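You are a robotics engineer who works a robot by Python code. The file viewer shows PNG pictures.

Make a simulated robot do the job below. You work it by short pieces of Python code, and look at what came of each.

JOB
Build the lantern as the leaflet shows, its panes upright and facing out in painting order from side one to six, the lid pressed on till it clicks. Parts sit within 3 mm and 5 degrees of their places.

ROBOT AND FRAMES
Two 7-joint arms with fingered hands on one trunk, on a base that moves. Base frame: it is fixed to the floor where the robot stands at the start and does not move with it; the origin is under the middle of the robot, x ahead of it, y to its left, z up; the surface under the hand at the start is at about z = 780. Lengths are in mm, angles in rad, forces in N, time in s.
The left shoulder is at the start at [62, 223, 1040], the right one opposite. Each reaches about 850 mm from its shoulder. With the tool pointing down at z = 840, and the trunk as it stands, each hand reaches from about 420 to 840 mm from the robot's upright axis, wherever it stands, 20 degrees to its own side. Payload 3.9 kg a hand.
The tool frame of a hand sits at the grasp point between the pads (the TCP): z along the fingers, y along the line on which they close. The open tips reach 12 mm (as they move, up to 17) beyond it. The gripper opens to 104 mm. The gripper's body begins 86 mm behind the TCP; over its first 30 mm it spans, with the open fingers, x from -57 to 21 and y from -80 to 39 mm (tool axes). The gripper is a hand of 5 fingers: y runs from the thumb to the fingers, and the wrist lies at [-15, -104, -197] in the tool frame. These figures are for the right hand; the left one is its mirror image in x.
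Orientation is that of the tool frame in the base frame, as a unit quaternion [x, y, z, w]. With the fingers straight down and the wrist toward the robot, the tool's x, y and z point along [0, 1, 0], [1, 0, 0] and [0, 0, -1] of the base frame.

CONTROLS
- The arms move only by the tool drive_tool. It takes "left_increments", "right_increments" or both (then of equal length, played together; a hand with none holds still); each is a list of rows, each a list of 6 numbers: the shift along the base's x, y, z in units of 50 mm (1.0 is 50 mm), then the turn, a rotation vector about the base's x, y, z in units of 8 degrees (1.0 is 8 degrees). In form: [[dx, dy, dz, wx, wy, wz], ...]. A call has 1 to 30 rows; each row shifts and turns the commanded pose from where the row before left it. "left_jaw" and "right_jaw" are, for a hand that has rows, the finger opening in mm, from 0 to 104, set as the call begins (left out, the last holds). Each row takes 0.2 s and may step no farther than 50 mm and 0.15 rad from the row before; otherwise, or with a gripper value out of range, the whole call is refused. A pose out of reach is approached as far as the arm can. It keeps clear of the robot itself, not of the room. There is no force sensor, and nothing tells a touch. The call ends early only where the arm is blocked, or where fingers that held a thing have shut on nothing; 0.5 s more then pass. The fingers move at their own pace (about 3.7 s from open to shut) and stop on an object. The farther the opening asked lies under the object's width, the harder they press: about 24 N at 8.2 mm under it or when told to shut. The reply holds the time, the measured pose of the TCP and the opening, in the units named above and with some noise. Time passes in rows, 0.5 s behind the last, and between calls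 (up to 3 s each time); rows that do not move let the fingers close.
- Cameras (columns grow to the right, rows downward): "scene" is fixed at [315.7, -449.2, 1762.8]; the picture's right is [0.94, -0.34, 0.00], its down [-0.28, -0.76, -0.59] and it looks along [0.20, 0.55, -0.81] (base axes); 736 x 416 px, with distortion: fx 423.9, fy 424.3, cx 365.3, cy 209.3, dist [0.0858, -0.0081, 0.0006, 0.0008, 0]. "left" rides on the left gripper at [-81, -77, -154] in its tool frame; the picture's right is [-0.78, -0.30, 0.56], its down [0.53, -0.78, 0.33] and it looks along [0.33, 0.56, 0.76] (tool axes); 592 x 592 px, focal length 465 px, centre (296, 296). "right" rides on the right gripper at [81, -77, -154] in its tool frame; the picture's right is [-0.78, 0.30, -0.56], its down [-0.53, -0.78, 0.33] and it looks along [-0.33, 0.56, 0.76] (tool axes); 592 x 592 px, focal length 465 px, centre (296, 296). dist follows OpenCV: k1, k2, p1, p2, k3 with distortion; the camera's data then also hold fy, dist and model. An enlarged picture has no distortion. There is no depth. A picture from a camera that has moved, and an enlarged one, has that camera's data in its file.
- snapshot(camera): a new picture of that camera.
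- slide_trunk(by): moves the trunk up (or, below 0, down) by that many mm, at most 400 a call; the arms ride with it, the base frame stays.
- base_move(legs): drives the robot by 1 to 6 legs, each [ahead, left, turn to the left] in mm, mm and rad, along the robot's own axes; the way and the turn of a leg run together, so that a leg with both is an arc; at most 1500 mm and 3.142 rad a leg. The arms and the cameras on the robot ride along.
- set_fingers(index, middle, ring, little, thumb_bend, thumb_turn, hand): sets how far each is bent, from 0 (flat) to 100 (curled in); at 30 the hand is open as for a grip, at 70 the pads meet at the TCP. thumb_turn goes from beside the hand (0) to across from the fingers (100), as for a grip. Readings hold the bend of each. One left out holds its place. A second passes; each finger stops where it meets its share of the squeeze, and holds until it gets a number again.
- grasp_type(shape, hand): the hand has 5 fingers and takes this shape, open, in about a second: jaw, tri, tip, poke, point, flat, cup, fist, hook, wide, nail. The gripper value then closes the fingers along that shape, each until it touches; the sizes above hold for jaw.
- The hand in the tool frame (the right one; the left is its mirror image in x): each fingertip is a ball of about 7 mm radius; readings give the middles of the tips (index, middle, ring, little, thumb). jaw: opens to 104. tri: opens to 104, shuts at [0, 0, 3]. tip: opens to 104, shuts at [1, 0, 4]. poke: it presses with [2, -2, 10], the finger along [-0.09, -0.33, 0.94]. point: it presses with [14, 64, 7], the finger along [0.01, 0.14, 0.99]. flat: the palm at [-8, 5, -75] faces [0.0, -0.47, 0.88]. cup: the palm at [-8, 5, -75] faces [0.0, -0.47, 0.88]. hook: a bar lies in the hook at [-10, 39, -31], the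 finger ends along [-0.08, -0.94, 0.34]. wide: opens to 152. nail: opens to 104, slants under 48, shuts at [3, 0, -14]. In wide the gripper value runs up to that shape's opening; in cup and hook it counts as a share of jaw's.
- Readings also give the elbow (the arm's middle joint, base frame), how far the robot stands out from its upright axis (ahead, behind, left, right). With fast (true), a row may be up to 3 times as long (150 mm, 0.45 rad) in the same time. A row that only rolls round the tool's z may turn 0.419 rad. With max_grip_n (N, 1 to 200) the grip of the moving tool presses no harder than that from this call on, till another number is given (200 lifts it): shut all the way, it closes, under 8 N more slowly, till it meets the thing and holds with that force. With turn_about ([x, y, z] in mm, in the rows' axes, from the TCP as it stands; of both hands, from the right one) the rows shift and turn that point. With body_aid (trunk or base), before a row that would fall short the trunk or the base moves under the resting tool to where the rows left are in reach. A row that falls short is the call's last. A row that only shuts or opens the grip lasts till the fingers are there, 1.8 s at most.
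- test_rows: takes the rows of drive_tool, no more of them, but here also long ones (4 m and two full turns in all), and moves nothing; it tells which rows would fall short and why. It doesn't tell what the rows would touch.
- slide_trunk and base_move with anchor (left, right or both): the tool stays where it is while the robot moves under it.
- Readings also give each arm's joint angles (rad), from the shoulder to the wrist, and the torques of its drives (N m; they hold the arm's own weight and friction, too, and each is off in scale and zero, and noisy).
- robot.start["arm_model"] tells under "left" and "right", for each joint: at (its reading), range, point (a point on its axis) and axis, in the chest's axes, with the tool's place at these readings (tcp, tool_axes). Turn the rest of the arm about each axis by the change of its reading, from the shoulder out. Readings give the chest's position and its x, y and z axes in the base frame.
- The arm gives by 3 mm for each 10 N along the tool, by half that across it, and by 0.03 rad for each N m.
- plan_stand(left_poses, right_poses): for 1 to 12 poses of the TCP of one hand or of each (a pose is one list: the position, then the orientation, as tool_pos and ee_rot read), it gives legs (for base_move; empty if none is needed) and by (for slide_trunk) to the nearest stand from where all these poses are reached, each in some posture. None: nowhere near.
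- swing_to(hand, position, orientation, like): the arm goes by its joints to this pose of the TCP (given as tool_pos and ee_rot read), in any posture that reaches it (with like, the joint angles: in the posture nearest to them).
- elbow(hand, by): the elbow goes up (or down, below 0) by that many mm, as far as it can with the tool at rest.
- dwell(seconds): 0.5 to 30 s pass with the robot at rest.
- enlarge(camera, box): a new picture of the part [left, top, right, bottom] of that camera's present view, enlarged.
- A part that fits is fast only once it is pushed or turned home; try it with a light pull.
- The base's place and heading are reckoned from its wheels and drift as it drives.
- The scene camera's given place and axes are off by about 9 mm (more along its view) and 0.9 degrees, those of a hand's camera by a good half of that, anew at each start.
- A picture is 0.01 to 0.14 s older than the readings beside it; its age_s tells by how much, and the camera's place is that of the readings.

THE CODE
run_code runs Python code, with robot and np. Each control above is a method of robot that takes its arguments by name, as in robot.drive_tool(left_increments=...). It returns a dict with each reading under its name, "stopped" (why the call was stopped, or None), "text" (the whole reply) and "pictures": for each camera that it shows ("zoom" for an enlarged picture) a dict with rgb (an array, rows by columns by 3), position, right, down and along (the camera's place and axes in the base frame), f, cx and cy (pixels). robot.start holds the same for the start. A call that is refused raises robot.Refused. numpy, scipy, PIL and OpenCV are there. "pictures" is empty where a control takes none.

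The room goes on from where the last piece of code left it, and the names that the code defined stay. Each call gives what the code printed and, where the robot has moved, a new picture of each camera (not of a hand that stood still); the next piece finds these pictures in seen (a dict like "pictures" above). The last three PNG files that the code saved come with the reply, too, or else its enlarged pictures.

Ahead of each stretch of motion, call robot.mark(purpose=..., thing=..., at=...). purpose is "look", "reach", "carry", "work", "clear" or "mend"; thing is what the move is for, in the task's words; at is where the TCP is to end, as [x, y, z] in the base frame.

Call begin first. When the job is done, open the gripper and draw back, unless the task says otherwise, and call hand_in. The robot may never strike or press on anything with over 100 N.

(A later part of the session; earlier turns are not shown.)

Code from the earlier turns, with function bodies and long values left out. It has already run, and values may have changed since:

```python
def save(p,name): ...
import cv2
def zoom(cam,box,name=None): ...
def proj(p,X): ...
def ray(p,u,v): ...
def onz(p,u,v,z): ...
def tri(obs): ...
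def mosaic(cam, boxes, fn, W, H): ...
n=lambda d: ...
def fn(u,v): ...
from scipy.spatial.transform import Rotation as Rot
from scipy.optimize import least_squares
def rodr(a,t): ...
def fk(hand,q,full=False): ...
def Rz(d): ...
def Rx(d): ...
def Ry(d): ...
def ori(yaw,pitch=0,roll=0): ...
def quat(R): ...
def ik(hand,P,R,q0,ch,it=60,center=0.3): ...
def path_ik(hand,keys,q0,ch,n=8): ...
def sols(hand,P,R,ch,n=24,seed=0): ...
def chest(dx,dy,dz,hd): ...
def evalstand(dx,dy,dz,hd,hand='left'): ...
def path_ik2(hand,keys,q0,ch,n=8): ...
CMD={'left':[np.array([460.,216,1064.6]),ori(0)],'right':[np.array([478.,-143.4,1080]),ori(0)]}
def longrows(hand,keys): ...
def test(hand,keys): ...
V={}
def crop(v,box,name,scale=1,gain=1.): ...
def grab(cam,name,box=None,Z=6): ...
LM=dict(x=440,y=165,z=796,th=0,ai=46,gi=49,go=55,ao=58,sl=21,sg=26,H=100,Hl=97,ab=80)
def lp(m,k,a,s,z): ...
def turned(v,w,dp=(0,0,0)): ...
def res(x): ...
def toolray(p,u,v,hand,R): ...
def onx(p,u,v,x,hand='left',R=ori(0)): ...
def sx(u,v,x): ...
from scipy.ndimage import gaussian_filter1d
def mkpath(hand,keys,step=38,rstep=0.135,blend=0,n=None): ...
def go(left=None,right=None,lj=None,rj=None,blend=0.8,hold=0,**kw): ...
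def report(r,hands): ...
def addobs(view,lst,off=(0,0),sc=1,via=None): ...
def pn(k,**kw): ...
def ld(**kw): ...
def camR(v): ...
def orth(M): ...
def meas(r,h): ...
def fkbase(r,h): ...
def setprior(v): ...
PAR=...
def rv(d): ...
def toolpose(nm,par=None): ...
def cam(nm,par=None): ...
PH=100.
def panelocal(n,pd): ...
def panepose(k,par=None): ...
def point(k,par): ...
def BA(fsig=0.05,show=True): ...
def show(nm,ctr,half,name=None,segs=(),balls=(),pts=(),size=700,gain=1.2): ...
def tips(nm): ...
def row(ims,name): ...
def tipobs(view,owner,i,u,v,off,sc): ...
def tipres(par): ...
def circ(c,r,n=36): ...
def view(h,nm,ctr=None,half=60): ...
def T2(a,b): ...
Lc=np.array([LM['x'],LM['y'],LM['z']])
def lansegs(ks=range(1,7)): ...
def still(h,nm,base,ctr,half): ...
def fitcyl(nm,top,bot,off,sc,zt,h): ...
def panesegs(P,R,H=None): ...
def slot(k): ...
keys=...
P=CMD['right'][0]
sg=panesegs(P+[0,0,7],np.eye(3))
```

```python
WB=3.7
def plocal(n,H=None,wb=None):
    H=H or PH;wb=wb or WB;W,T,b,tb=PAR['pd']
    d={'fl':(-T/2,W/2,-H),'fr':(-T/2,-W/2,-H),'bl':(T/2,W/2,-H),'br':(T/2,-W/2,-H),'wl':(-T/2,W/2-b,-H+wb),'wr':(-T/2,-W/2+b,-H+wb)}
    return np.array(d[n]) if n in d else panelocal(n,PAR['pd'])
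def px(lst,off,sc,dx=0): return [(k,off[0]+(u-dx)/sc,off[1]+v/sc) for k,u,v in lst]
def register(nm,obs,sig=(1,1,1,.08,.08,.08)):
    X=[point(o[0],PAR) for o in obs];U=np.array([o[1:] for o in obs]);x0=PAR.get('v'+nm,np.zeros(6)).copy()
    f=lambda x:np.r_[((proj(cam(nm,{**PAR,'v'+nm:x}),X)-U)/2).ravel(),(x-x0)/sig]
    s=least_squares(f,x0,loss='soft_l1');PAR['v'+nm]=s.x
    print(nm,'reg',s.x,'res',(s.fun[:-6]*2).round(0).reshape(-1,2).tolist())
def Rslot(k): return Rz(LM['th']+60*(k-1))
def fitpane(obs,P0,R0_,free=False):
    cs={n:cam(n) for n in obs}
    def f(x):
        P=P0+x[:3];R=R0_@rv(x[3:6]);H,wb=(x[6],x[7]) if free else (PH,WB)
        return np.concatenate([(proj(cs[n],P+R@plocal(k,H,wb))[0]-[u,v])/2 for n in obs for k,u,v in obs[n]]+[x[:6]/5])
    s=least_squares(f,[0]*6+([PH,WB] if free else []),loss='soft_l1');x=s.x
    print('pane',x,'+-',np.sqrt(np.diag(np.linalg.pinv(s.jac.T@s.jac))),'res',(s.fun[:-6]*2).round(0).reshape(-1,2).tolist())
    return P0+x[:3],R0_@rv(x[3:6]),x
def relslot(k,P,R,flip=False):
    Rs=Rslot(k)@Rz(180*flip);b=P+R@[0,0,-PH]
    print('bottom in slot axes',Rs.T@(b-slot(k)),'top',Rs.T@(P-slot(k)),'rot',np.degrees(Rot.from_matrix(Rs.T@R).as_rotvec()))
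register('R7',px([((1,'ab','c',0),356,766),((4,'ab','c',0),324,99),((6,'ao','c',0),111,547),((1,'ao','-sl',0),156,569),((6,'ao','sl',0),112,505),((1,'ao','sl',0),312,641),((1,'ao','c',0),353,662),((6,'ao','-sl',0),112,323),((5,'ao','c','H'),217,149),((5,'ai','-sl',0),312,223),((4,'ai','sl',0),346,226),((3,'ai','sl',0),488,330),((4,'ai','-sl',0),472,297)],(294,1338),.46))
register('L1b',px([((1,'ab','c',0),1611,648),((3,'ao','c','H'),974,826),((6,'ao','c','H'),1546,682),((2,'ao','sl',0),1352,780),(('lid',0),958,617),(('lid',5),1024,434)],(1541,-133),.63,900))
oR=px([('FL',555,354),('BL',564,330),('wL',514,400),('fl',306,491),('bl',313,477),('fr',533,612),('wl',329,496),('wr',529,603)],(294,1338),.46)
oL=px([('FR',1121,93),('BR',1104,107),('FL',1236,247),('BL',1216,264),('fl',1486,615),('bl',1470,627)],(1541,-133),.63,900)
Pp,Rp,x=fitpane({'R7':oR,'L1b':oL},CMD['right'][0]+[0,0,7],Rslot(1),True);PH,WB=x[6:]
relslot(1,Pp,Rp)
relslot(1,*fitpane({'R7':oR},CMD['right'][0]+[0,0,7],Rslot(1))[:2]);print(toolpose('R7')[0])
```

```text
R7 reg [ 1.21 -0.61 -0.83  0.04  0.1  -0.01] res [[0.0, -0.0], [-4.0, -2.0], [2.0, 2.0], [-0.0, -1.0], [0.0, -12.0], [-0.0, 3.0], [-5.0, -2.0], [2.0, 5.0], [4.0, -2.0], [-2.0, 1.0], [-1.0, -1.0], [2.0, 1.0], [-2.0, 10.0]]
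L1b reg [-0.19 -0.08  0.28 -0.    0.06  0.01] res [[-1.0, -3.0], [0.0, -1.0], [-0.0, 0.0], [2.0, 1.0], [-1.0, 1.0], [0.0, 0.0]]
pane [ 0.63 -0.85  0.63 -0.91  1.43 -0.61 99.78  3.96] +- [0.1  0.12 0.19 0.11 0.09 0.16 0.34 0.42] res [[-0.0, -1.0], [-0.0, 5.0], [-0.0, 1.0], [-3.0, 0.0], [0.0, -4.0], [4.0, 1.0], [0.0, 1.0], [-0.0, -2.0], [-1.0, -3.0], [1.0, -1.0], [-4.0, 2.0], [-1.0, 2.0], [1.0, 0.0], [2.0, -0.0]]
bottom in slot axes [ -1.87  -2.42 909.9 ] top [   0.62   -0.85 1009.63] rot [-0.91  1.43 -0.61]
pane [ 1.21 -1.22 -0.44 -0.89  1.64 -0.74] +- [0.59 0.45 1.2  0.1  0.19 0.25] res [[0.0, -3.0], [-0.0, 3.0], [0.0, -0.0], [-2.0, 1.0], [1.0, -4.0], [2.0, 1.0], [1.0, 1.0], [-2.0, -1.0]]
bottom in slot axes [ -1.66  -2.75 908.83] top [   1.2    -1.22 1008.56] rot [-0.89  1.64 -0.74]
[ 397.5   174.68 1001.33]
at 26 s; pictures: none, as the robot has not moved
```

```python
from scipy.ndimage import map_coordinates
PLACED=[]
def hull(img,c,X,val):
    X=np.array(X)
    if ((X-c['position'])@c['along']).min()<20: return
    cv2.fillConvexPoly(img,cv2.convexHull((proj(c,X)/2).round().astype(np.int32)),val)
def panebox(P,R,m=0):
    W,T=PAR['pd'][:2];return [P+R@[a*(T/2+m),b*(W/2+m),z] for a in(-1,1) for b in(-1,1) for z in(m,-PH-m)]
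def autoreg(nm,occl=(),sig=(1.5,1.5,1.5,.1,.1,.1),dbg=None):
    v=V[nm];h,w=v['rgb'].shape[:2];G=np.log(cv2.GaussianBlur(v['rgb'].astype(np.float32).mean(2),(0,0),1.2)+8)
    x0=PAR.get('v'+nm,np.zeros(6)).copy();PAR['v'+nm]=x0.copy()
    prisms=[];segs=[]
    for k in range(1,7):
        core=[lp(LM,k,'ao','sg',0),lp(LM,k,'ao','c',0),lp(LM,k+1,'ao','-sg',0),lp(LM,k+1,'ai','-sg',0),lp(LM,k,'ai','c',0),lp(LM,k,'ai','sg',0)]
        for poly in [core]+[[lp(LM,k,a,s+'sl',0),lp(LM,k,b,s+'sl',0),lp(LM,k,b,s+'sg',0),lp(LM,k,a,s+'sg',0)] for a,b in(('ai','gi'),('go','ao')) for s in('','-')]:
            prisms.append(poly+[p+[0,0,103] for p in poly])
            for i,p in enumerate(poly): segs+=[(p+[0,0,3],p+[0,0,98],14),(p,poly[i-1],2)]
    for it,rad in enumerate((26,12,6)):
        c=cam(nm);I=np.zeros((h//2,w//2),np.uint8)
        for p in prisms:hull(I,c,p,1)
        for k in PLACED: hull(I,c,panebox(slot(k)+[0,0,LM['z']+PH],Rslot(k),0),2)
        for o in occl:hull(I,c,o,2)
        if v['cam']!='scene':
            gap=v['r'][v['cam']+'_finger_gap']
            hp=np.array([(592,255),(480,195),(420,200),(335,240),(265,340),(262,400),(280,440),(345,490),(480,490),(510,592),(592,592)] if gap<12 else [(592,255),(480,195),(420,200),(330,230),(295,260),(265,330),(300,385),(245,420),(210,530),(220,592),(592,592)])
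            if v['cam']=='left':hp[:,0]=592-hp[:,0]
            cv2.fillPoly(I,[(hp*3).astype(np.int32)],2);cv2.polylines(I,[(hp*3).astype(np.int32)],True,2,50)
        Xs=[];Ns=[];Us=[]
        for a,b,n in segs:
            X=a+(b-a)*((np.arange(n)+.7)/(n+.4))[:,None];u=proj(c,X);d=np.diff(proj(c,[a,b]),axis=0)[0]
            if np.linalg.norm(d)<25: continue
            N=np.array([-d[1],d[0]])/np.linalg.norm(d)
            for Xi,ui in zip(X,u):
                if not(40<ui[0]<w-40 and 40<ui[1]<h-40):continue
                g=lambda t:I[int(round((ui[1]+t*N[1])/2)),int(round((ui[0]+t*N[0])/2))]
                for sg in(1,-1):
                    if g(-4*sg)==1 and g(-9*sg)==1 and g(4*sg)==0 and g(10*sg)==0 and g(rad*sg)==0:
                        ts=np.arange(-rad,rad+.1,.5);pr=map_coordinates(G,[ui[1]+ts*sg*N[1],ui[0]+ts*sg*N[0]],order=1);gr=np.gradient(pr,.5);j=gr.argmax()
                        if gr[j]>0.05 and 0<j<len(ts)-1:Xs.append(Xi);Ns.append(sg*N);Us.append(ui+ts[j]*sg*N)
        Xs,Ns,Us=map(np.array,(Xs,Ns,Us))
        f=lambda x:np.r_[(((proj(cam(nm,{**PAR,'v'+nm:x[:6]}),Xs)-Us)*Ns).sum(1)+x[6])/(3 if it==0 else 1.5),(x[:6]-x0)/sig,x[6]]
        s=least_squares(f,np.r_[PAR['v'+nm],0],loss='cauchy' if it else 'soft_l1');PAR['v'+nm]=s.x[:6]
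    print(nm,'autoreg',s.x,'n',len(Xs),'med',np.median(np.abs(s.fun[:-7]))*1.5,'tool',toolpose(nm)[0])
keep=PAR['vR7'].copy();PAR['vR7']=np.zeros(6);autoreg('R7',[panebox(Pp,Rp,1)]);PAR['vR7']=keep
HELD={}
def sethold(nm,P,R):
    Pt,Rt=toolpose(nm);HELD[V[nm]['cam']]=(Rt.T@(P-Pt),Rt.T@R)
def held(nm):
    Pt,Rt=toolpose(nm);p,r=HELD[V[nm]['cam']];return Pt+Rt@p,Rt@r
def aim(h,P,R,k,zb,flip=False):
    Rs=Rslot(k)@Rz(180*flip);dR=Rs@R.T;Pn=slot(k)+[0,0,zb+PH]
    return Pn+dR@(CMD[h][0]-P),dR@CMD[h][1]
sethold('R7',Pp,Rp)
Pn,Rn=aim('right',Pp,Rp,1,900)
r=go(right=[(Pn,Rn,6)])
P=CMD['right'][0]
view('right','R8',[P-[0,0,60],Lc+[0,0,50]],80);still('left','L1b','L1',P-[0,0,70],90)
autoreg('R8',[panebox(*held('R8'),2)]);relslot(1,*held('R8'))
sg=panesegs(*held('R8'))+lansegs([1])
row([show('R8',P-[0,0,85],50,segs=sg,size=750),show('L1b',P-[0,0,85],50,segs=sg,size=750)],'a.png')
```

```text
R7 autoreg [ 0.42 -0.76 -1.01  0.05 -0.08  0.02  1.97] n 156 med 0.479365239263581 tool [ 396.71  174.53 1001.14]
t 27.3 stopped: None chest [24.1, 2.7, 1045.9]
right cmd [395.39 176.95 992.15] meas-cmd [ 2.41 -0.45  1.95] rot err [ 0.06 -0.03 -0.17] gap 0.0
  bend [70.0, 70.0, 100.0, 100.0, 70.0, 100.0] tips [[7.2, 5.2, 4.0], [-10.5, 5.4, 3.5], [-25.2, -4.1, -65.3], [-37.6, -4.6, -70.5], [0.2, -7.7, 3.7]]
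  q [2.332, -0.176, -1.562, 1.627, -1.667, 1.58, -1.337] tau [12.29, 5.27, 6.38, -2.88, -0.7, 0.26, 0.01] elbow [329.4, -146.2, 1214.7]
R8 autoreg [-0.02 -0.65 -0.14  0.07 -0.04  0.04  2.03] n 143 med 0.43976811504427626 tool [395.82 175.96 993.08]
bottom in slot axes [ -0.82   0.67 901.58] top [  -1.3     0.26 1001.36] rot [ 0.23 -0.28  0.03]
R8 None off (689, 1951) scale 0.67
L1b None off (1987, 369) scale 0.96
at 27 s; pictures: scene, right, a.png
```

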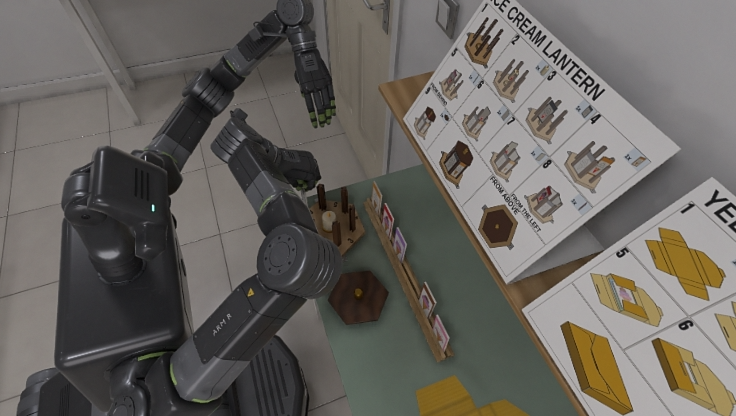

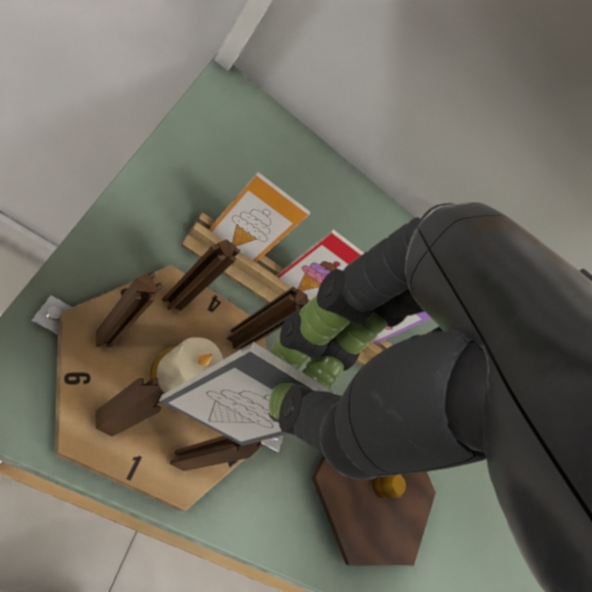

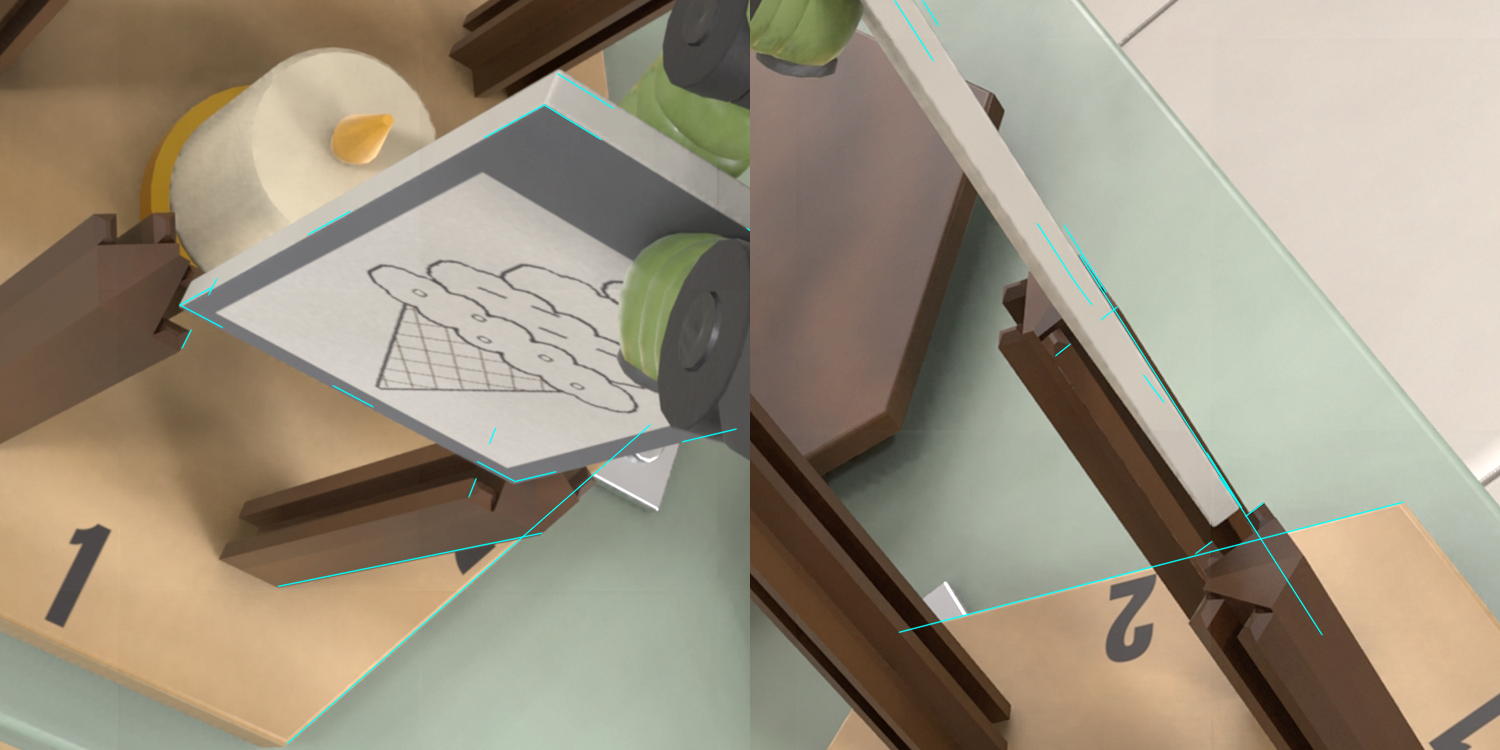

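```python
Pp,Rp,x=fitpane({'R8':oR,'L1b':px([('fl',1239,510),('bl',1213,527)],(1987,369),.96,750)},*held('R8'));relslot(1,Pp,Rp);sethold('R8',Pp,Rp)
b=Pp+Rp@[0,0,-PH];d=(slot(1)-b)*[1,1,0];print(d)
if np.abs(d).max()<1.2:
    P=CMD['right'][0]
    r=go(right=[(P+d*.7+[0,0,-3],None,3),(P+d*.7+[0,0,-10],None,3.5),(P+d*.7+[0,0,-24],None,7)],blend=0)
    P=CMD['right'][0]
    view('right','R9',[P-[0,0,60],Lc+[0,0,50]],80);still('left','L1b','L1',P-[0,0,50],70)
    autoreg('R9',[panebox(*held('R9'),2)]);relslot(1,*held('R9'))
    sg=panesegs(*held('R9'))
    row([show('R9',P-[0,0,65],55,segs=sg,size=650),show('L1b',P-[0,0,50],70,segs=sg,size=650)],'a.png')
```

```text
pane [ 0.4  -0.22 -0.71 -0.01  0.12 -0.2 ] +- [0.26 0.15 0.33 0.08 0.12 0.24] res [[0.0, -3.0], [-0.0, 3.0], [0.0, -0.0], [-1.0, -0.0], [1.0, -4.0], [3.0, 2.0], [1.0, 1.0], [-1.0, -1.0], [1.0, 0.0], [4.0, 0.0]]
bottom in slot axes [ -0.63   0.42 900.87] top [  -0.9     0.04 1000.65] rot [ 0.22 -0.16 -0.17]
[ 0.63 -0.42 -0.  ]
t 29.0 stopped: None chest [23.7, 2.8, 1046.7]
right cmd [395.83 176.66 968.15] meas-cmd [ 2.37 -0.46  3.45] rot err [ 0.39 -0.19 -0.32] gap 0.0
  bend [70.0, 70.0, 100.0, 100.0, 70.0, 100.0] tips [[8.8, 4.7, 4.2], [-9.5, 5.5, 3.8], [-25.2, -4.1, -65.3], [-37.6, -4.6, -70.5], [-1.6, -7.7, 3.1]]
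  q [2.302, -0.183, -1.597, 1.655, -1.7, 1.557, -1.297] tau [9.74, 2.98, 5.27, -2.1, -0.15, -0.27, -0.03] elbow [333.6, -146.0, 1203.6]
R9 autoreg [-0.15 -1.01  1.29  0.   -0.05  0.04  2.14] n 142 med 0.39005289718926467 tool [396.32 175.49 971.36]
bottom in slot axes [  0.13   0.15 879.14] top [ -0.43  -0.45 978.92] rot [ 0.35 -0.32 -0.26]
R9 None off (682, 1830) scale 0.5
L1b None off (1781, 149) scale 0.58
at 29 s; pictures: scene, right, a.png
```

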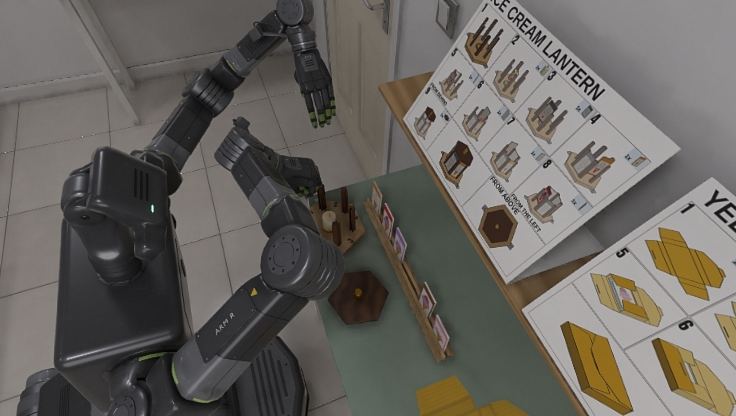

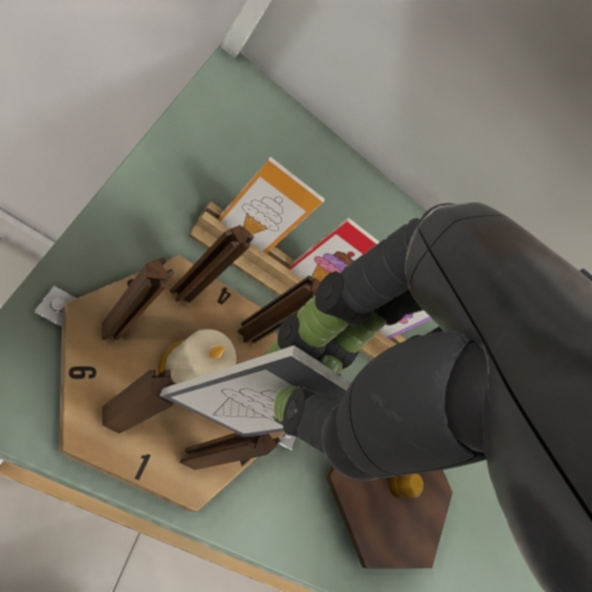

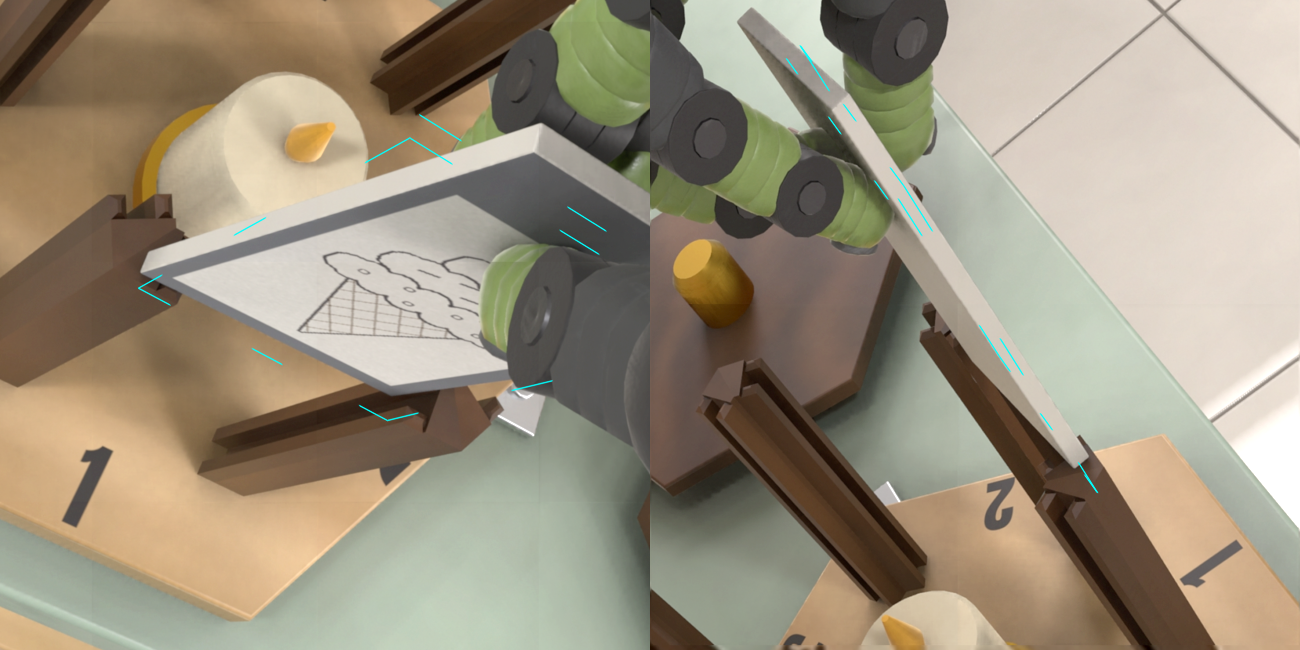

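```python
oR9=px([('FL',535,154),('BL',541,123),('wL',457,196),('fl',141,272),('bl',147,256),('fr',391,395),('wl',171,275),('wr',390,386)],(682,1830),.5)
oL9=px([('FR',751,8),('BR',736,22),('FL',850,95),('BL',832,111),('fl',1088,457),('bl',1074,468)],(1781,149),.58,650)
Pp,Rp,x=fitpane({'R9':oR9,'L1b':oL9},held('R9')[0]+[0,0,18],held('R9')[1]);relslot(1,Pp,Rp);sethold('R9',Pp,Rp)
print([Pp+Rp@plocal(n)-slot(1) for n in('fl','bl','fr','br')],HELD['right'][0])
A=lp(LM,1,56,-27,103);Bp=lp(LM,1,56,27,103)
row([show('R9',A,16,size=600,gain=1.8),show('L1b',A,16,size=600,gain=1.8),show('R9',Bp,16,size=600,gain=1.8)],'a.png')
row([show('R4',A,16,size=600,gain=1.8),show('L1',A,16,size=600,gain=1.8),show('R4',Bp,16,size=600,gain=1.8)],'b.png')
```

```text
pane [ 1.24 -9.1  -6.92  7.82  0.64  4.63] +- [0.12 0.18 0.21 0.09 0.11 0.19] res [[-1.0, -7.0], [0.0, 4.0], [5.0, -4.0], [1.0, 1.0], [5.0, -5.0], [-0.0, -1.0], [1.0, 7.0], [-4.0, -2.0], [2.0, 1.0], [5.0, -0.0], [-1.0, 1.0], [4.0, -1.0], [3.0, -1.0], [5.0, -1.0]]
bottom in slot axes [ -0.27   4.56 891.23] top [  0.77  -9.55 990.  ] rot [8.15 0.29 4.39]
[array([ -4.15,  30.87, 895.03]), array([ -0.72,  31.15, 895.03]), array([  0.15, -22.03, 887.43]), array([  3.58, -21.75, 887.43])] [ -8.66   0.8  -18.81]
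R9 None off (840, 2160) scale 1.57
L1b None off (2368, 805) scale 2.37
R9 None off (1376, 2453) scale 1.69
R4 None off (911, 1200) scale 0.84
L1 None off (2368, 805) scale 2.37
R4 None off (969, 2427) scale 0.72
at 29 s; pictures: a.png, b.png
```

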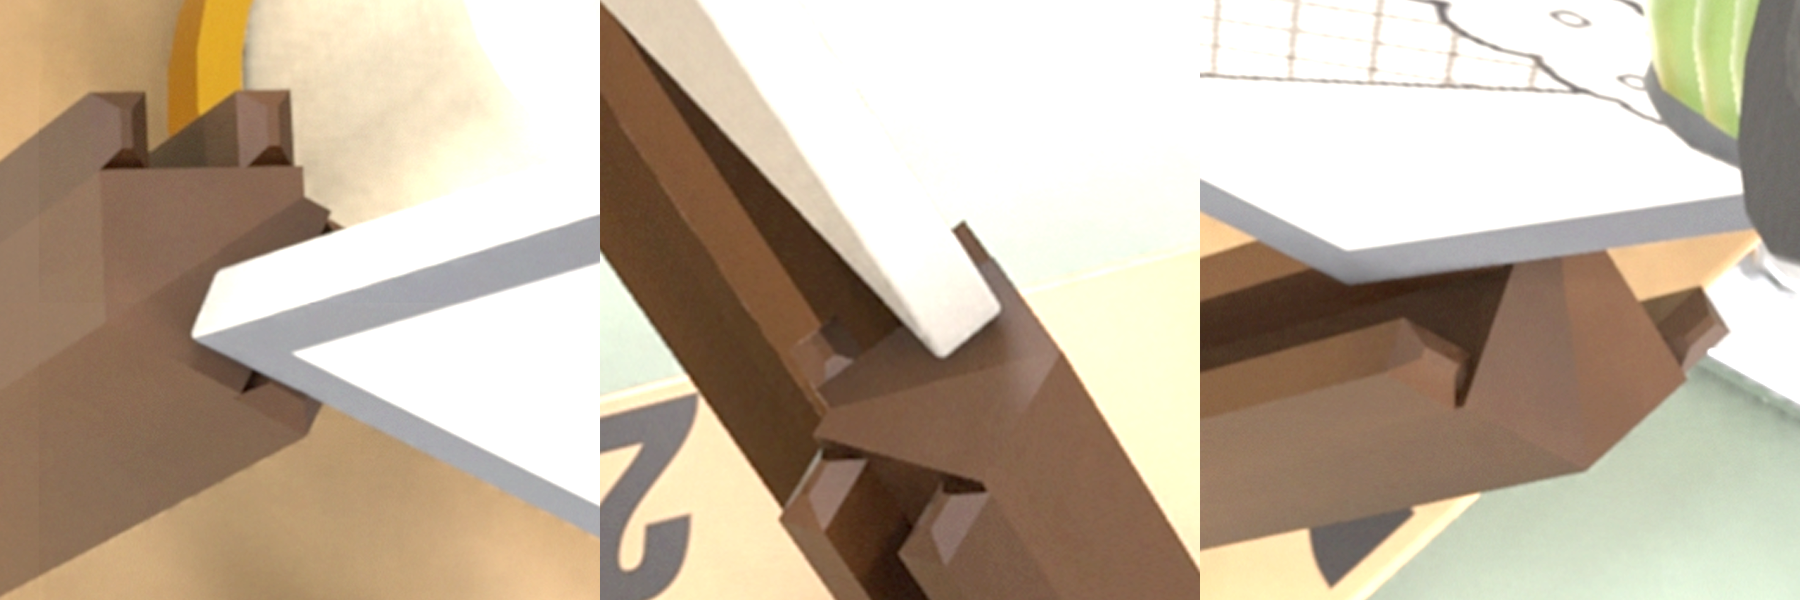

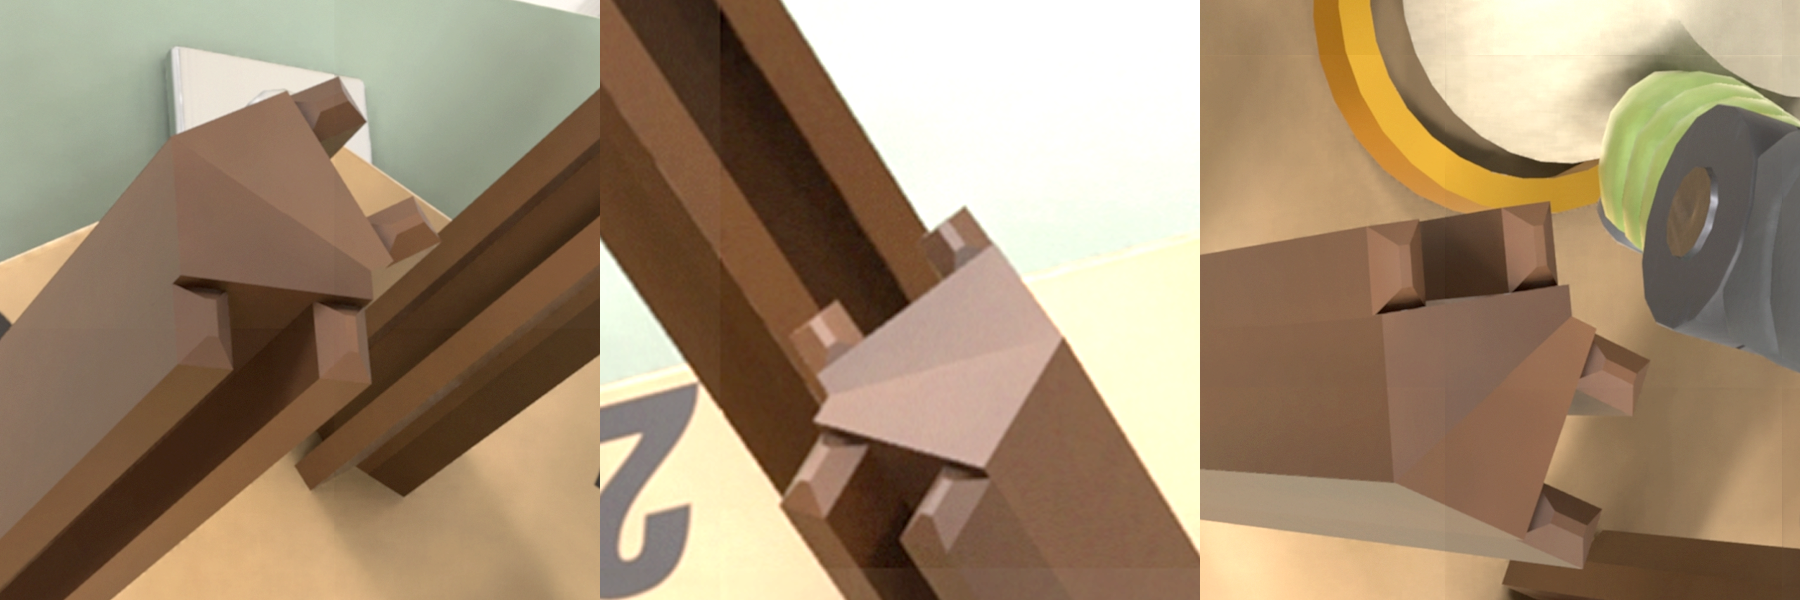

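```python
P=CMD['right'][0]
robot.mark(purpose='mend',thing='grey pane (side one)',at=(P+[0,0,15]).tolist())
r=go(right=[(P+[0,0,15],None,8)])
P=CMD['right'][0]
view('right','R10',[P-[0,0,60],Lc+[0,0,50]],80);still('left','L1b','L1',P-[0,0,40],85)
autoreg('R10',[panebox(*held('R10'),3)]);relslot(1,*held('R10'))
row([show('R10',P-[0,0,35],50,size=900),show('L1b',P-[0,0,35],70,size=900)],'a.png')
```

```text
t 30.1 stopped: None chest [24.6, 2.2, 1046.0]
right cmd [395.83 176.66 983.15] meas-cmd [ 1.37 -1.06  1.75] rot err [ 0.22 -0.03 -0.16] gap 0.0
  bend [70.0, 70.0, 100.0, 100.0, 70.0, 100.0] tips [[8.8, 4.7, 4.2], [-9.5, 5.5, 3.8], [-25.2, -4.1, -65.3], [-37.6, -4.6, -70.5], [0.0, -8.2, 3.7]]
  q [2.32, -0.176, -1.574, 1.642, -1.679, 1.571, -1.319] tau [11.61, 5.14, 6.36, -3.01, -0.64, 0.28, -0.04] elbow [333.2, -144.9, 1211.0]
R10 autoreg [-0.37 -1.1   0.18  0.   -0.04  0.1   2.11] n 144 med 0.4114015626573057 tool [395.74 175.35 984.26]
bottom in slot axes [ -1.14   4.34 904.13] top [   0.27   -9.67 1002.91] rot [8.1  0.5  4.48]
R10 None off (857, 1741) scale 0.69
L1b None off (1638, -47) scale 0.75
at 30 s; pictures: scene, right, a.png
```

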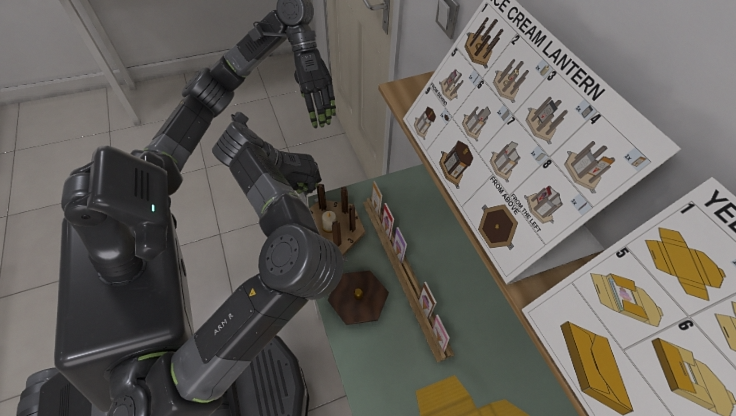

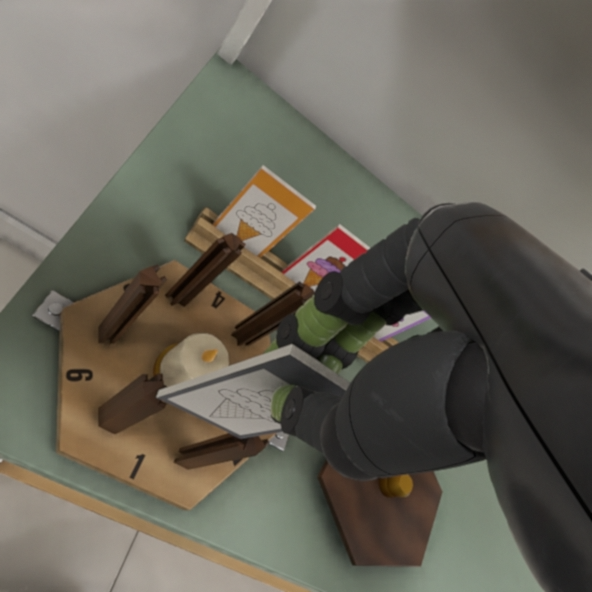

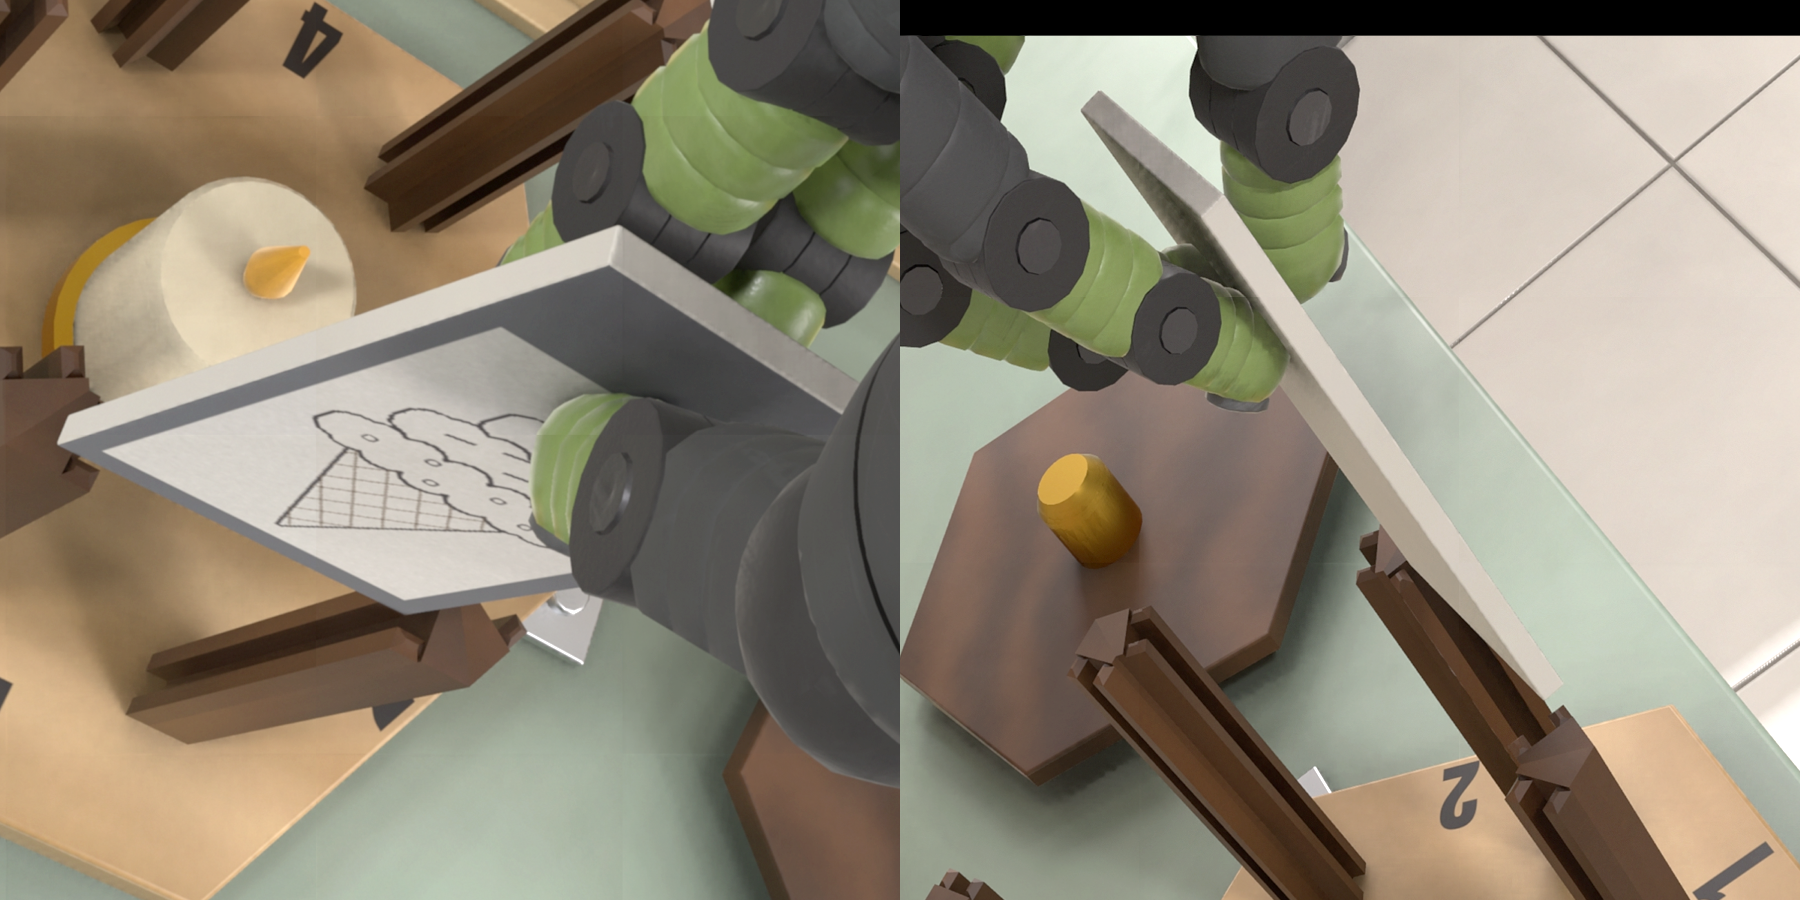

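```python
saved={k:PAR.pop(k) for k in list(PAR) if k in('vL1b','vR7','vR8','vR9','vR10')}
PAR['vR4']=np.zeros(6);PAR['vR7']=np.zeros(6)
addobs('R4',[((6,'ao','c','H'),170,137),((6,'ao','sg','H'),287,91),((6,'ai','sg','H'),393,264),((6,'ai','c','H'),372,272),((1,'ai','-sg','H'),372,299),((1,'ao','-sg','H'),179,276),((1,'ao','-sl','Hl'),181,365),((1,'go','-sl','Hl'),233,371),((1,'gi','-sl','Hl'),318,378),((1,'ai','-sl','Hl'),371,384)],(911,1200),.84)
addobs('R4',[(k,u-1200,v) for k,u,v in [((1,'ao','c','H'),1395,482),((1,'ao','sg','H'),1382,316),((1,'ai','sg','H'),1569,285),((1,'ai','c','H'),1572,315),((2,'ai','-sg','H'),1597,328),((2,'ao','-sg','H'),1528,533),((1,'ao','sl','Hl'),1367,229),((1,'go','sl','Hl'),1419,221),((1,'gi','sl','Hl'),1502,208),((1,'ai','sl','Hl'),1551,201),((2,'ai','-sl','Hl'),1650,360),((2,'gi','-sl','Hl'),1633,416),((2,'go','-sl','Hl'),1602,509),((2,'ao','-sl','Hl'),1583,568)]],(969,2427),.72)
addobs('R4',[((6,'ao','c',0),43,262),((1,'ao','-sl',0),43,314),((1,'ao','sl',0),44,535),((1,'ao','c',0),45,600),((2,'ao','sl',0),286,697),((5,'ai','sl',0),301,196)],(454,1177),.32)
addobs('R7',[((1,'ab','c',0),356,766),((4,'ab','c',0),324,99),((6,'ao','c',0),111,547),((1,'ao','-sl',0),156,569),((1,'ao','sl',0),312,641),((1,'ao','c',0),353,662),((6,'ao','-sl',0),112,323),((5,'ao','c','H'),217,149),((5,'ai','-sl',0),312,223),((4,'ai','sl',0),346,226),((3,'ai','sl',0),488,330)],(294,1338),.46)
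BA()
PAR['vL1b']=PAR['vL1'].copy()
def autopane(views,P0,R0_,rads=(14,7,4),free=False,occl={}):
    ims={n:cv2.GaussianBlur(V[n]['rgb'].astype(np.float32),(0,0),1.2) for n in views};cs={n:cam(n) for n in views}
    def edges(d):
        W,T,b,tb,H,wb=d;f=-T/2;E=[]
        # (a,b,faces) faces: normals of the two adjoining faces
        X,Y,Z=np.eye(3)
        for sx in(-1,1):
            for sy in(-1,1):E.append(((sx*T/2,sy*W/2,-2),(sx*T/2,sy*W/2,-H+2),sx*X,sy*Y))
            E.append(((sx*T/2,W/2-2,0),(sx*T/2,-W/2+2,0),sx*X,Z));E.append(((sx*T/2,W/2-2,-H),(sx*T/2,-W/2+2,-H),sx*X,-Z))
        for sy in(-1,1):
            E.append(((-T/4,sy*W/2,0),(T/4,sy*W/2,0),sy*Y,Z));E.append(((-T/4,sy*W/2,-H),(T/4,sy*W/2,-H),sy*Y,-Z))
            E.append(((f,sy*(W/2-b),-tb-2),(f,sy*(W/2-b),-H+wb+2),-X,-X))
        E.append(((f,W/2-b-2,-tb),(f,-W/2+b+2,-tb),-X,-X));E.append(((f,W/2-b-2,-H+wb),(f,-W/2+b+2,-H+wb),-X,-X))
        return np.array(E)
    d0=np.r_[PAR['pd'],PH,WB];x=np.zeros(12)
    for it,rad in enumerate(rads):
        P=P0+x[:3];R=R0_@rv(x[3:6]);E=edges(d0+x[6:]);M={}
        for n in views:
            c=cs[n];L=[];h,w=ims[n].shape[:2];hp=None
            if V[n]['cam']!='scene':
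                hp=np.array([(592,255),(480,195),(420,215),(400,300),(338,390),(275,378),(262,400),(275,435),(345,490),(480,490),(510,592),(592,592)] if V[n]['r'][V[n]['cam']+'_finger_gap']<12 else [(592,255),(480,195),(420,200),(330,230),(295,260),(330,310),(380,360),(245,480),(210,530),(220,592),(592,592)],np.float32)
                if V[n]['cam']=='left':hp[:,0]=592-hp[:,0]
            for i,(a,b,n1,n2) in enumerate(E):
                vd=c['position']-(P+R@(a+b)/2);vd/=np.linalg.norm(vd);f1,f2=vd@R@n1,vd@R@n2
                if max(f1,f2)<0.06 or min(abs(f1),abs(f2))<0.012:continue
                dd=np.diff(proj(c,[P+R@a,P+R@b]),axis=0)[0];N=np.array([-dd[1],dd[0]])/np.linalg.norm(dd)
                for t in np.linspace(0,1,max(3,int(np.linalg.norm(b-a)/4))):
                    u=proj(c,P+R@(a+(b-a)*t))[0]
                    if not(20<u[0]<w-20 and 20<u[1]<h-20):continue
                    if hp is not None and cv2.pointPolygonTest(hp,(float(u[0]/6),float(u[1]/6)),False)>=0:continue
                    ts=np.arange(-rad,rad+.1,.25);pr=np.array([map_coordinates(ims[n][...,ch],[u[1]+ts*N[1],u[0]+ts*N[0]],order=1) for ch in range(3)])
                    gr=np.linalg.norm(gaussian_filter1d(pr,3,axis=1,order=1),axis=0)*4;j=gr.argmax()
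                    if gr[j]>4 and 0<j<len(ts)-1:L.append([i,t,*N,*(u+ts[j]*N)])
            M[n]=np.array(L).reshape(-1,6)
        def f(x):
            P=P0+x[:3];R=R0_@rv(x[3:6]);E=edges(d0+x[6:]);o=[]
            for n,L in M.items():
                if not len(L):continue
                e=E[L[:,0].astype(int)];X=P+(e[:,0]+(e[:,1]-e[:,0])*L[:,1:2])@R.T
                o.append(((proj(cs[n],X)-L[:,4:6])*L[:,2:4]).sum(1)/(3 if it==0 else 1.2))
            return np.concatenate(o+[x[:6]/2,x[6:]/(0.5 if free else 0.001)])
        s=least_squares(f,x,loss='cauchy');x=s.x
    print('autopane',x[:6],'dims',d0+x[6:],{n:len(L) for n,L in M.items()},'med',round(np.median(np.abs(s.fun[:-12]))*1.2,2))
    return P0+x[:3],R0_@rv(x[3:6]),d0+x[6:]
for nm in('R7','R8','R10'):
    PAR['v'+nm]=np.zeros(6);autoreg(nm,[panebox(*held(nm),8)])
autoreg('L1b',[panebox(*held('R10'),3)])
oR10=px([('FL',608,266),('BL',617,224),('wL',501,327),('fl',58,441),('bl',66,418),('fr',406,614),('wl',101,450),('wr',406,600)],(857,1741),.69)
oL10=px([('FR',1100,90),('BR',1081,108),('FL',1226,194),('BL',1202,215),('fl',1563,684),('bl',1544,700)],(1638,-47),.75,900)
Pp,Rp,x=fitpane({'R10':oR10,'L1b':oL10},*held('R10'));relslot(1,Pp,Rp)
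Pa,Ra,dims=autopane(['R10','L1b'],Pp,Rp,free=True);relslot(1,Pa,Ra)
for k,vs in((1,['R0','R1','L1','S1']),(5,['R0','R1','L1','S1']),(4,['R0','R1','L1','S1','L0']),(2,['L0','S1']),(6,['L0','S1'])): autopane(vs,*panepose(k),rads=(6,4),free=True)
```

```text
he_left [ 4.54  2.94  3.53  0.2   0.21 -0.25] +- [0.48 0.5  0.59 0.07 0.07 0.1 ]
he_right [ 0.92  1.44  0.79  0.27 -0.1   0.12] +- [0.47 0.42 0.53 0.06 0.06 0.1 ]
he_scene [-6.97 -8.3   1.71 -0.32 -0.46 -0.49] +- [2.41 2.43 2.35 0.15 0.12 0.11]
lid [454.66 -43.87 793.4  -12.71  75.71] +- [0.51 0.49 0.64 0.12 0.16]
flame [ 478.17 -206.95  842.55] +- [0.68 0.67 0.75]
pd [53.66  3.44  3.74 18.73] +- [0.12 0.09 0.07 0.13]
rack [884.83   0.12] +- [0.57 0.13]
fs [ 0.    0.01 -0.  ] +- [0.05 0.05 0.05]
lan [451.67 176.43 793.24   0.27  50.54  53.59  58.55  61.52  23.05  27.51 102.19 100.98  84.56  13.74] +- [0.4  0.38 0.63 0.09 0.09 0.11 0.11 0.11 0.05 0.06 0.26 0.26 0.16 0.63]
p1 [594.63 -50.08   3.6 ] +- [0.55 0.52 0.61]
p2 [593.56 187.01   3.32] +- [0.51 0.45 0.96]
p3 [ 585.79 -208.29   -2.41] +- [0.7  0.68 0.73]
p4 [594.38  29.     3.88] +- [0.5  0.48 0.63]
p5 [ 594.98 -129.09    3.12] +- [0.62 0.59 0.64]
p6 [594.04 108.01   3.9 ] +- [0.51 0.45 0.96]
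vL0 [-0.44  0.41 -0.16  0.05  0.02  0.03] +- [0.51 0.49 0.48 0.07 0.06 0.06]
vR0 [ 0.11  0.23  0.02 -0.03  0.01  0.01] +- [0.51 0.5  0.44 0.07 0.07 0.06]
vL1 [-0.4   0.42 -0.01 -0.01  0.04 -0.03] +- [0.52 0.52 0.47 0.06 0.07 0.06]
vR1 [-0.2   0.07  0.09 -0.04  0.    0.04] +- [0.52 0.51 0.39 0.06 0.07 0.06]
vR3 [-0.02 -0.51  0.31  0.04 -0.01 -0.09] +- [0.4  0.38 0.41 0.06 0.06 0.07]
vR4 [ 0.43 -0.24  0.14  0.07 -0.    0.  ] +- [0.4  0.37 0.4  0.06 0.06 0.05]
vR7 [ 0.59 -0.34 -0.42  0.02  0.09  0.02] +- [0.46 0.44 0.49 0.07 0.08 0.06]
['x', 'y', 'z', 'th', 'ai', 'gi', 'go', 'ao', 'sl', 'sg', 'H', 'Hl', 'ab', 'tb']
L0 1.8 [((3, 'go', 'sg', 0), [-1.0, -7.0])]
L1 1.81 [((4, 'ab', 'c', '-tb'), [10.0, -1.0])]
R0 1.47 []
R1 1.32 []
R3 3.01 [((2, 'ai', 'sl', 0), [7.0, -2.0])]
R4 1.93 [((2, 'ao', '-sg', 'H'), [-4.0, 7.0])]
R7 2.26 []
S1 0.89 []
R7 autoreg [ 0.31 -0.52 -0.67  0.03 -0.03  0.01  0.16] n 148 med 0.2548242934424928 tool [ 396.6   174.77 1001.48]
R8 autoreg [-0.21 -0.4   0.13  0.06 -0.02  0.02  0.11] n 142 med 0.23896554610155882 tool [395.64 176.21 993.35]
R10 autoreg [-0.58 -0.8   0.31 -0.03 -0.03  0.09  0.19] n 140 med 0.24595496845745768 tool [395.53 175.65 984.39]
L1b autoreg [-0.99  1.05  0.22  0.01  0.01  0.1  -1.08] n 174 med 0.8681974215891691 tool [ 479.27  381.1  1030.02]
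pane [-0.19  0.94  0.07  0.34  0.78  0.05] +- [0.11 0.13 0.16 0.08 0.08 0.17] res [[-1.0, -3.0], [-1.0, 7.0], [2.0, -0.0], [0.0, 4.0], [4.0, -1.0], [-1.0, -2.0], [-1.0, 2.0], [-7.0, -1.0], [-1.0, -2.0], [1.0, -2.0], [-3.0, 2.0], [2.0, 1.0], [-1.0, 0.0], [1.0, -1.0]]
bottom in slot axes [ -2.7    5.82 904.42] top [   0.12   -8.6  1003.12] rot [8.37 1.3  4.54]
autopane [ 0.2  -0.09  0.03  0.12  0.07  0.1 ] dims [53.76  3.9   3.49 18.75 99.96  4.82] {'R10': 118, 'L1b': 109} med 0.47
bottom in slot axes [ -2.64   5.93 904.49] top [   0.32   -8.69 1003.15] rot [8.49 1.37 4.64]
autopane [ 0.08  0.1  -0.15  0.12 -0.78  0.24] dims [ 53.79   3.99   3.69  18.62 104.22   7.39] {'R0': 123, 'R1': 143, 'L1': 149, 'S1': 149} med 0.53
autopane [ 0.13  0.15 -0.14  0.06 -0.34  0.22] dims [ 53.55   3.97   3.54  18.64 102.04   5.02] {'R0': 136, 'R1': 116, 'L1': 146, 'S1': 158} med 0.37
autopane [-0.12  0.05  0.28  0.08 -1.14  0.11] dims [ 53.66   4.     3.65  18.81 104.55   5.51] {'R0': 85, 'R1': 101, 'L1': 149, 'S1': 144, 'L0': 79} med 0.6
autopane [-0.34  0.14  0.89  0.11 -0.67  0.14] dims [ 53.6    3.93   3.62  18.66 102.68   9.62] {'L0': 126, 'S1': 154} med 0.32
autopane [-0.34  0.21  0.71  0.08 -1.17  0.18] dims [ 53.68   3.93   3.64  18.63 104.76  12.14] {'L0': 126, 'S1': 154} med 0.27
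at 30 s; pictures: none, as the robot has not moved
```

```python
PAR['pd']=np.array([53.7,4.0,3.6,18.7]);PH=100.;WB=4.8
ZT=LM['z']+LM['H']
def corners(k,P,R,flip=False):
    Rs=Rslot(k)@Rz(180*flip);W=PAR['pd'][0]
    print('  corners (across, along, above post top): L',Rs.T@(P+R@[0,W/2,-PH]-slot(k))-[0,0,ZT],'R',Rs.T@(P+R@[0,-W/2,-PH]-slot(k))-[0,0,ZT],'rot',np.degrees(Rot.from_matrix(Rs.T@R).as_rotvec()),'top',Rs.T@(P-slot(k)))
P8,R8,_=fitpane({'R8':oR},slot(1)+[0,0,1001],Rslot(1));corners(1,*autopane(['R8'],P8,R8)[:2])
corners(1,*autopane(['R10'],Pa,Ra)[:2])
Pa,Ra,_=autopane(['R10','L1b'],Pa,Ra);corners(1,Pa,Ra);sethold('R10',Pa,Ra)
def target(k,roll,s,dz,flip=False,across=0):
    # pane pose whose bottom centre is s along the slot, dz above the post tops
    Rs=Rslot(k)@Rz(180*flip);R=Rs@Rx(roll);return slot(k)+Rs@[across,s,0]+[0,0,ZT+dz]+R@[0,0,PH],R
def tocmd(h,cur,tg,step=None):
    dR=tg[1]@cur[1].T;o=(tg[0]+dR@(CMD[h][0]-cur[0]),dR@CMD[h][1]);return o+((step,) if step else ())
ks=[tocmd('right',(Pa,Ra),target(1,*a)) for a in[(6,1.5,4),(6,-1,0),(0,0,-20),(0,0,-102)]]
for k in ks:print(k[0])
print(test('right',ks)['text'])
```

```text
pane [ 0.25 -0.67 -1.78  0.4   0.06  0.03] +- [0.62 0.39 1.09 0.08 0.19 0.28] res [[-0.0, 0.0], [2.0, -1.0], [-2.0, 1.0], [-3.0, 3.0], [2.0, -7.0], [-1.0, 1.0], [1.0, 1.0], [0.0, -2.0]]
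autopane [-0.23  0.16  0.47 -0.08  0.01 -0.17] dims [ 53.7   4.    3.6  18.7 100.    4.8] {'R8': 125} med 0.48
  corners (across, along, above post top): L [-0.05 26.89  4.41] R [ -0.18 -26.81   4.11] rot [ 0.31  0.07 -0.14] top [  0.01  -0.51 999.69]
autopane [ 0.34 -0.27 -0.63  0.04  0.04 -0.16] dims [ 53.7   4.    3.6  18.7 100.    4.8] {'R10': 120} med 0.29
  corners (across, along, above post top): L [-4.43 32.22 12.23] R [ -0.36 -20.72   4.23] rot [8.52 1.42 4.48] top [   0.65   -8.95 1002.52]
autopane [-0.02  0.03  0.06 -0.01 -0.02 -0.05] dims [ 53.7   4.    3.6  18.7 100.    4.8] {'R10': 120, 'L1b': 109} med 0.53
  corners (across, along, above post top): L [-4.72 32.45 12.88] R [ -0.53 -20.49   4.92] rot [8.48 1.35 4.59] top [   0.3    -8.65 1003.21]
[396.63 175.45 978.45]
[396.64 172.95 974.45]
[396.6  182.22 954.25]
[396.6  182.22 872.25]
every row is in reach
right fingertips at the last pose, as now bent (base frame): [[404.0, 190.0, 869.0], [403.0, 172.0, 871.0], [389.0, 166.0, 942.0], [387.0, 155.0, 949.0], [390.0, 181.0, 870.0]]
at 30 s; pictures: scene
```

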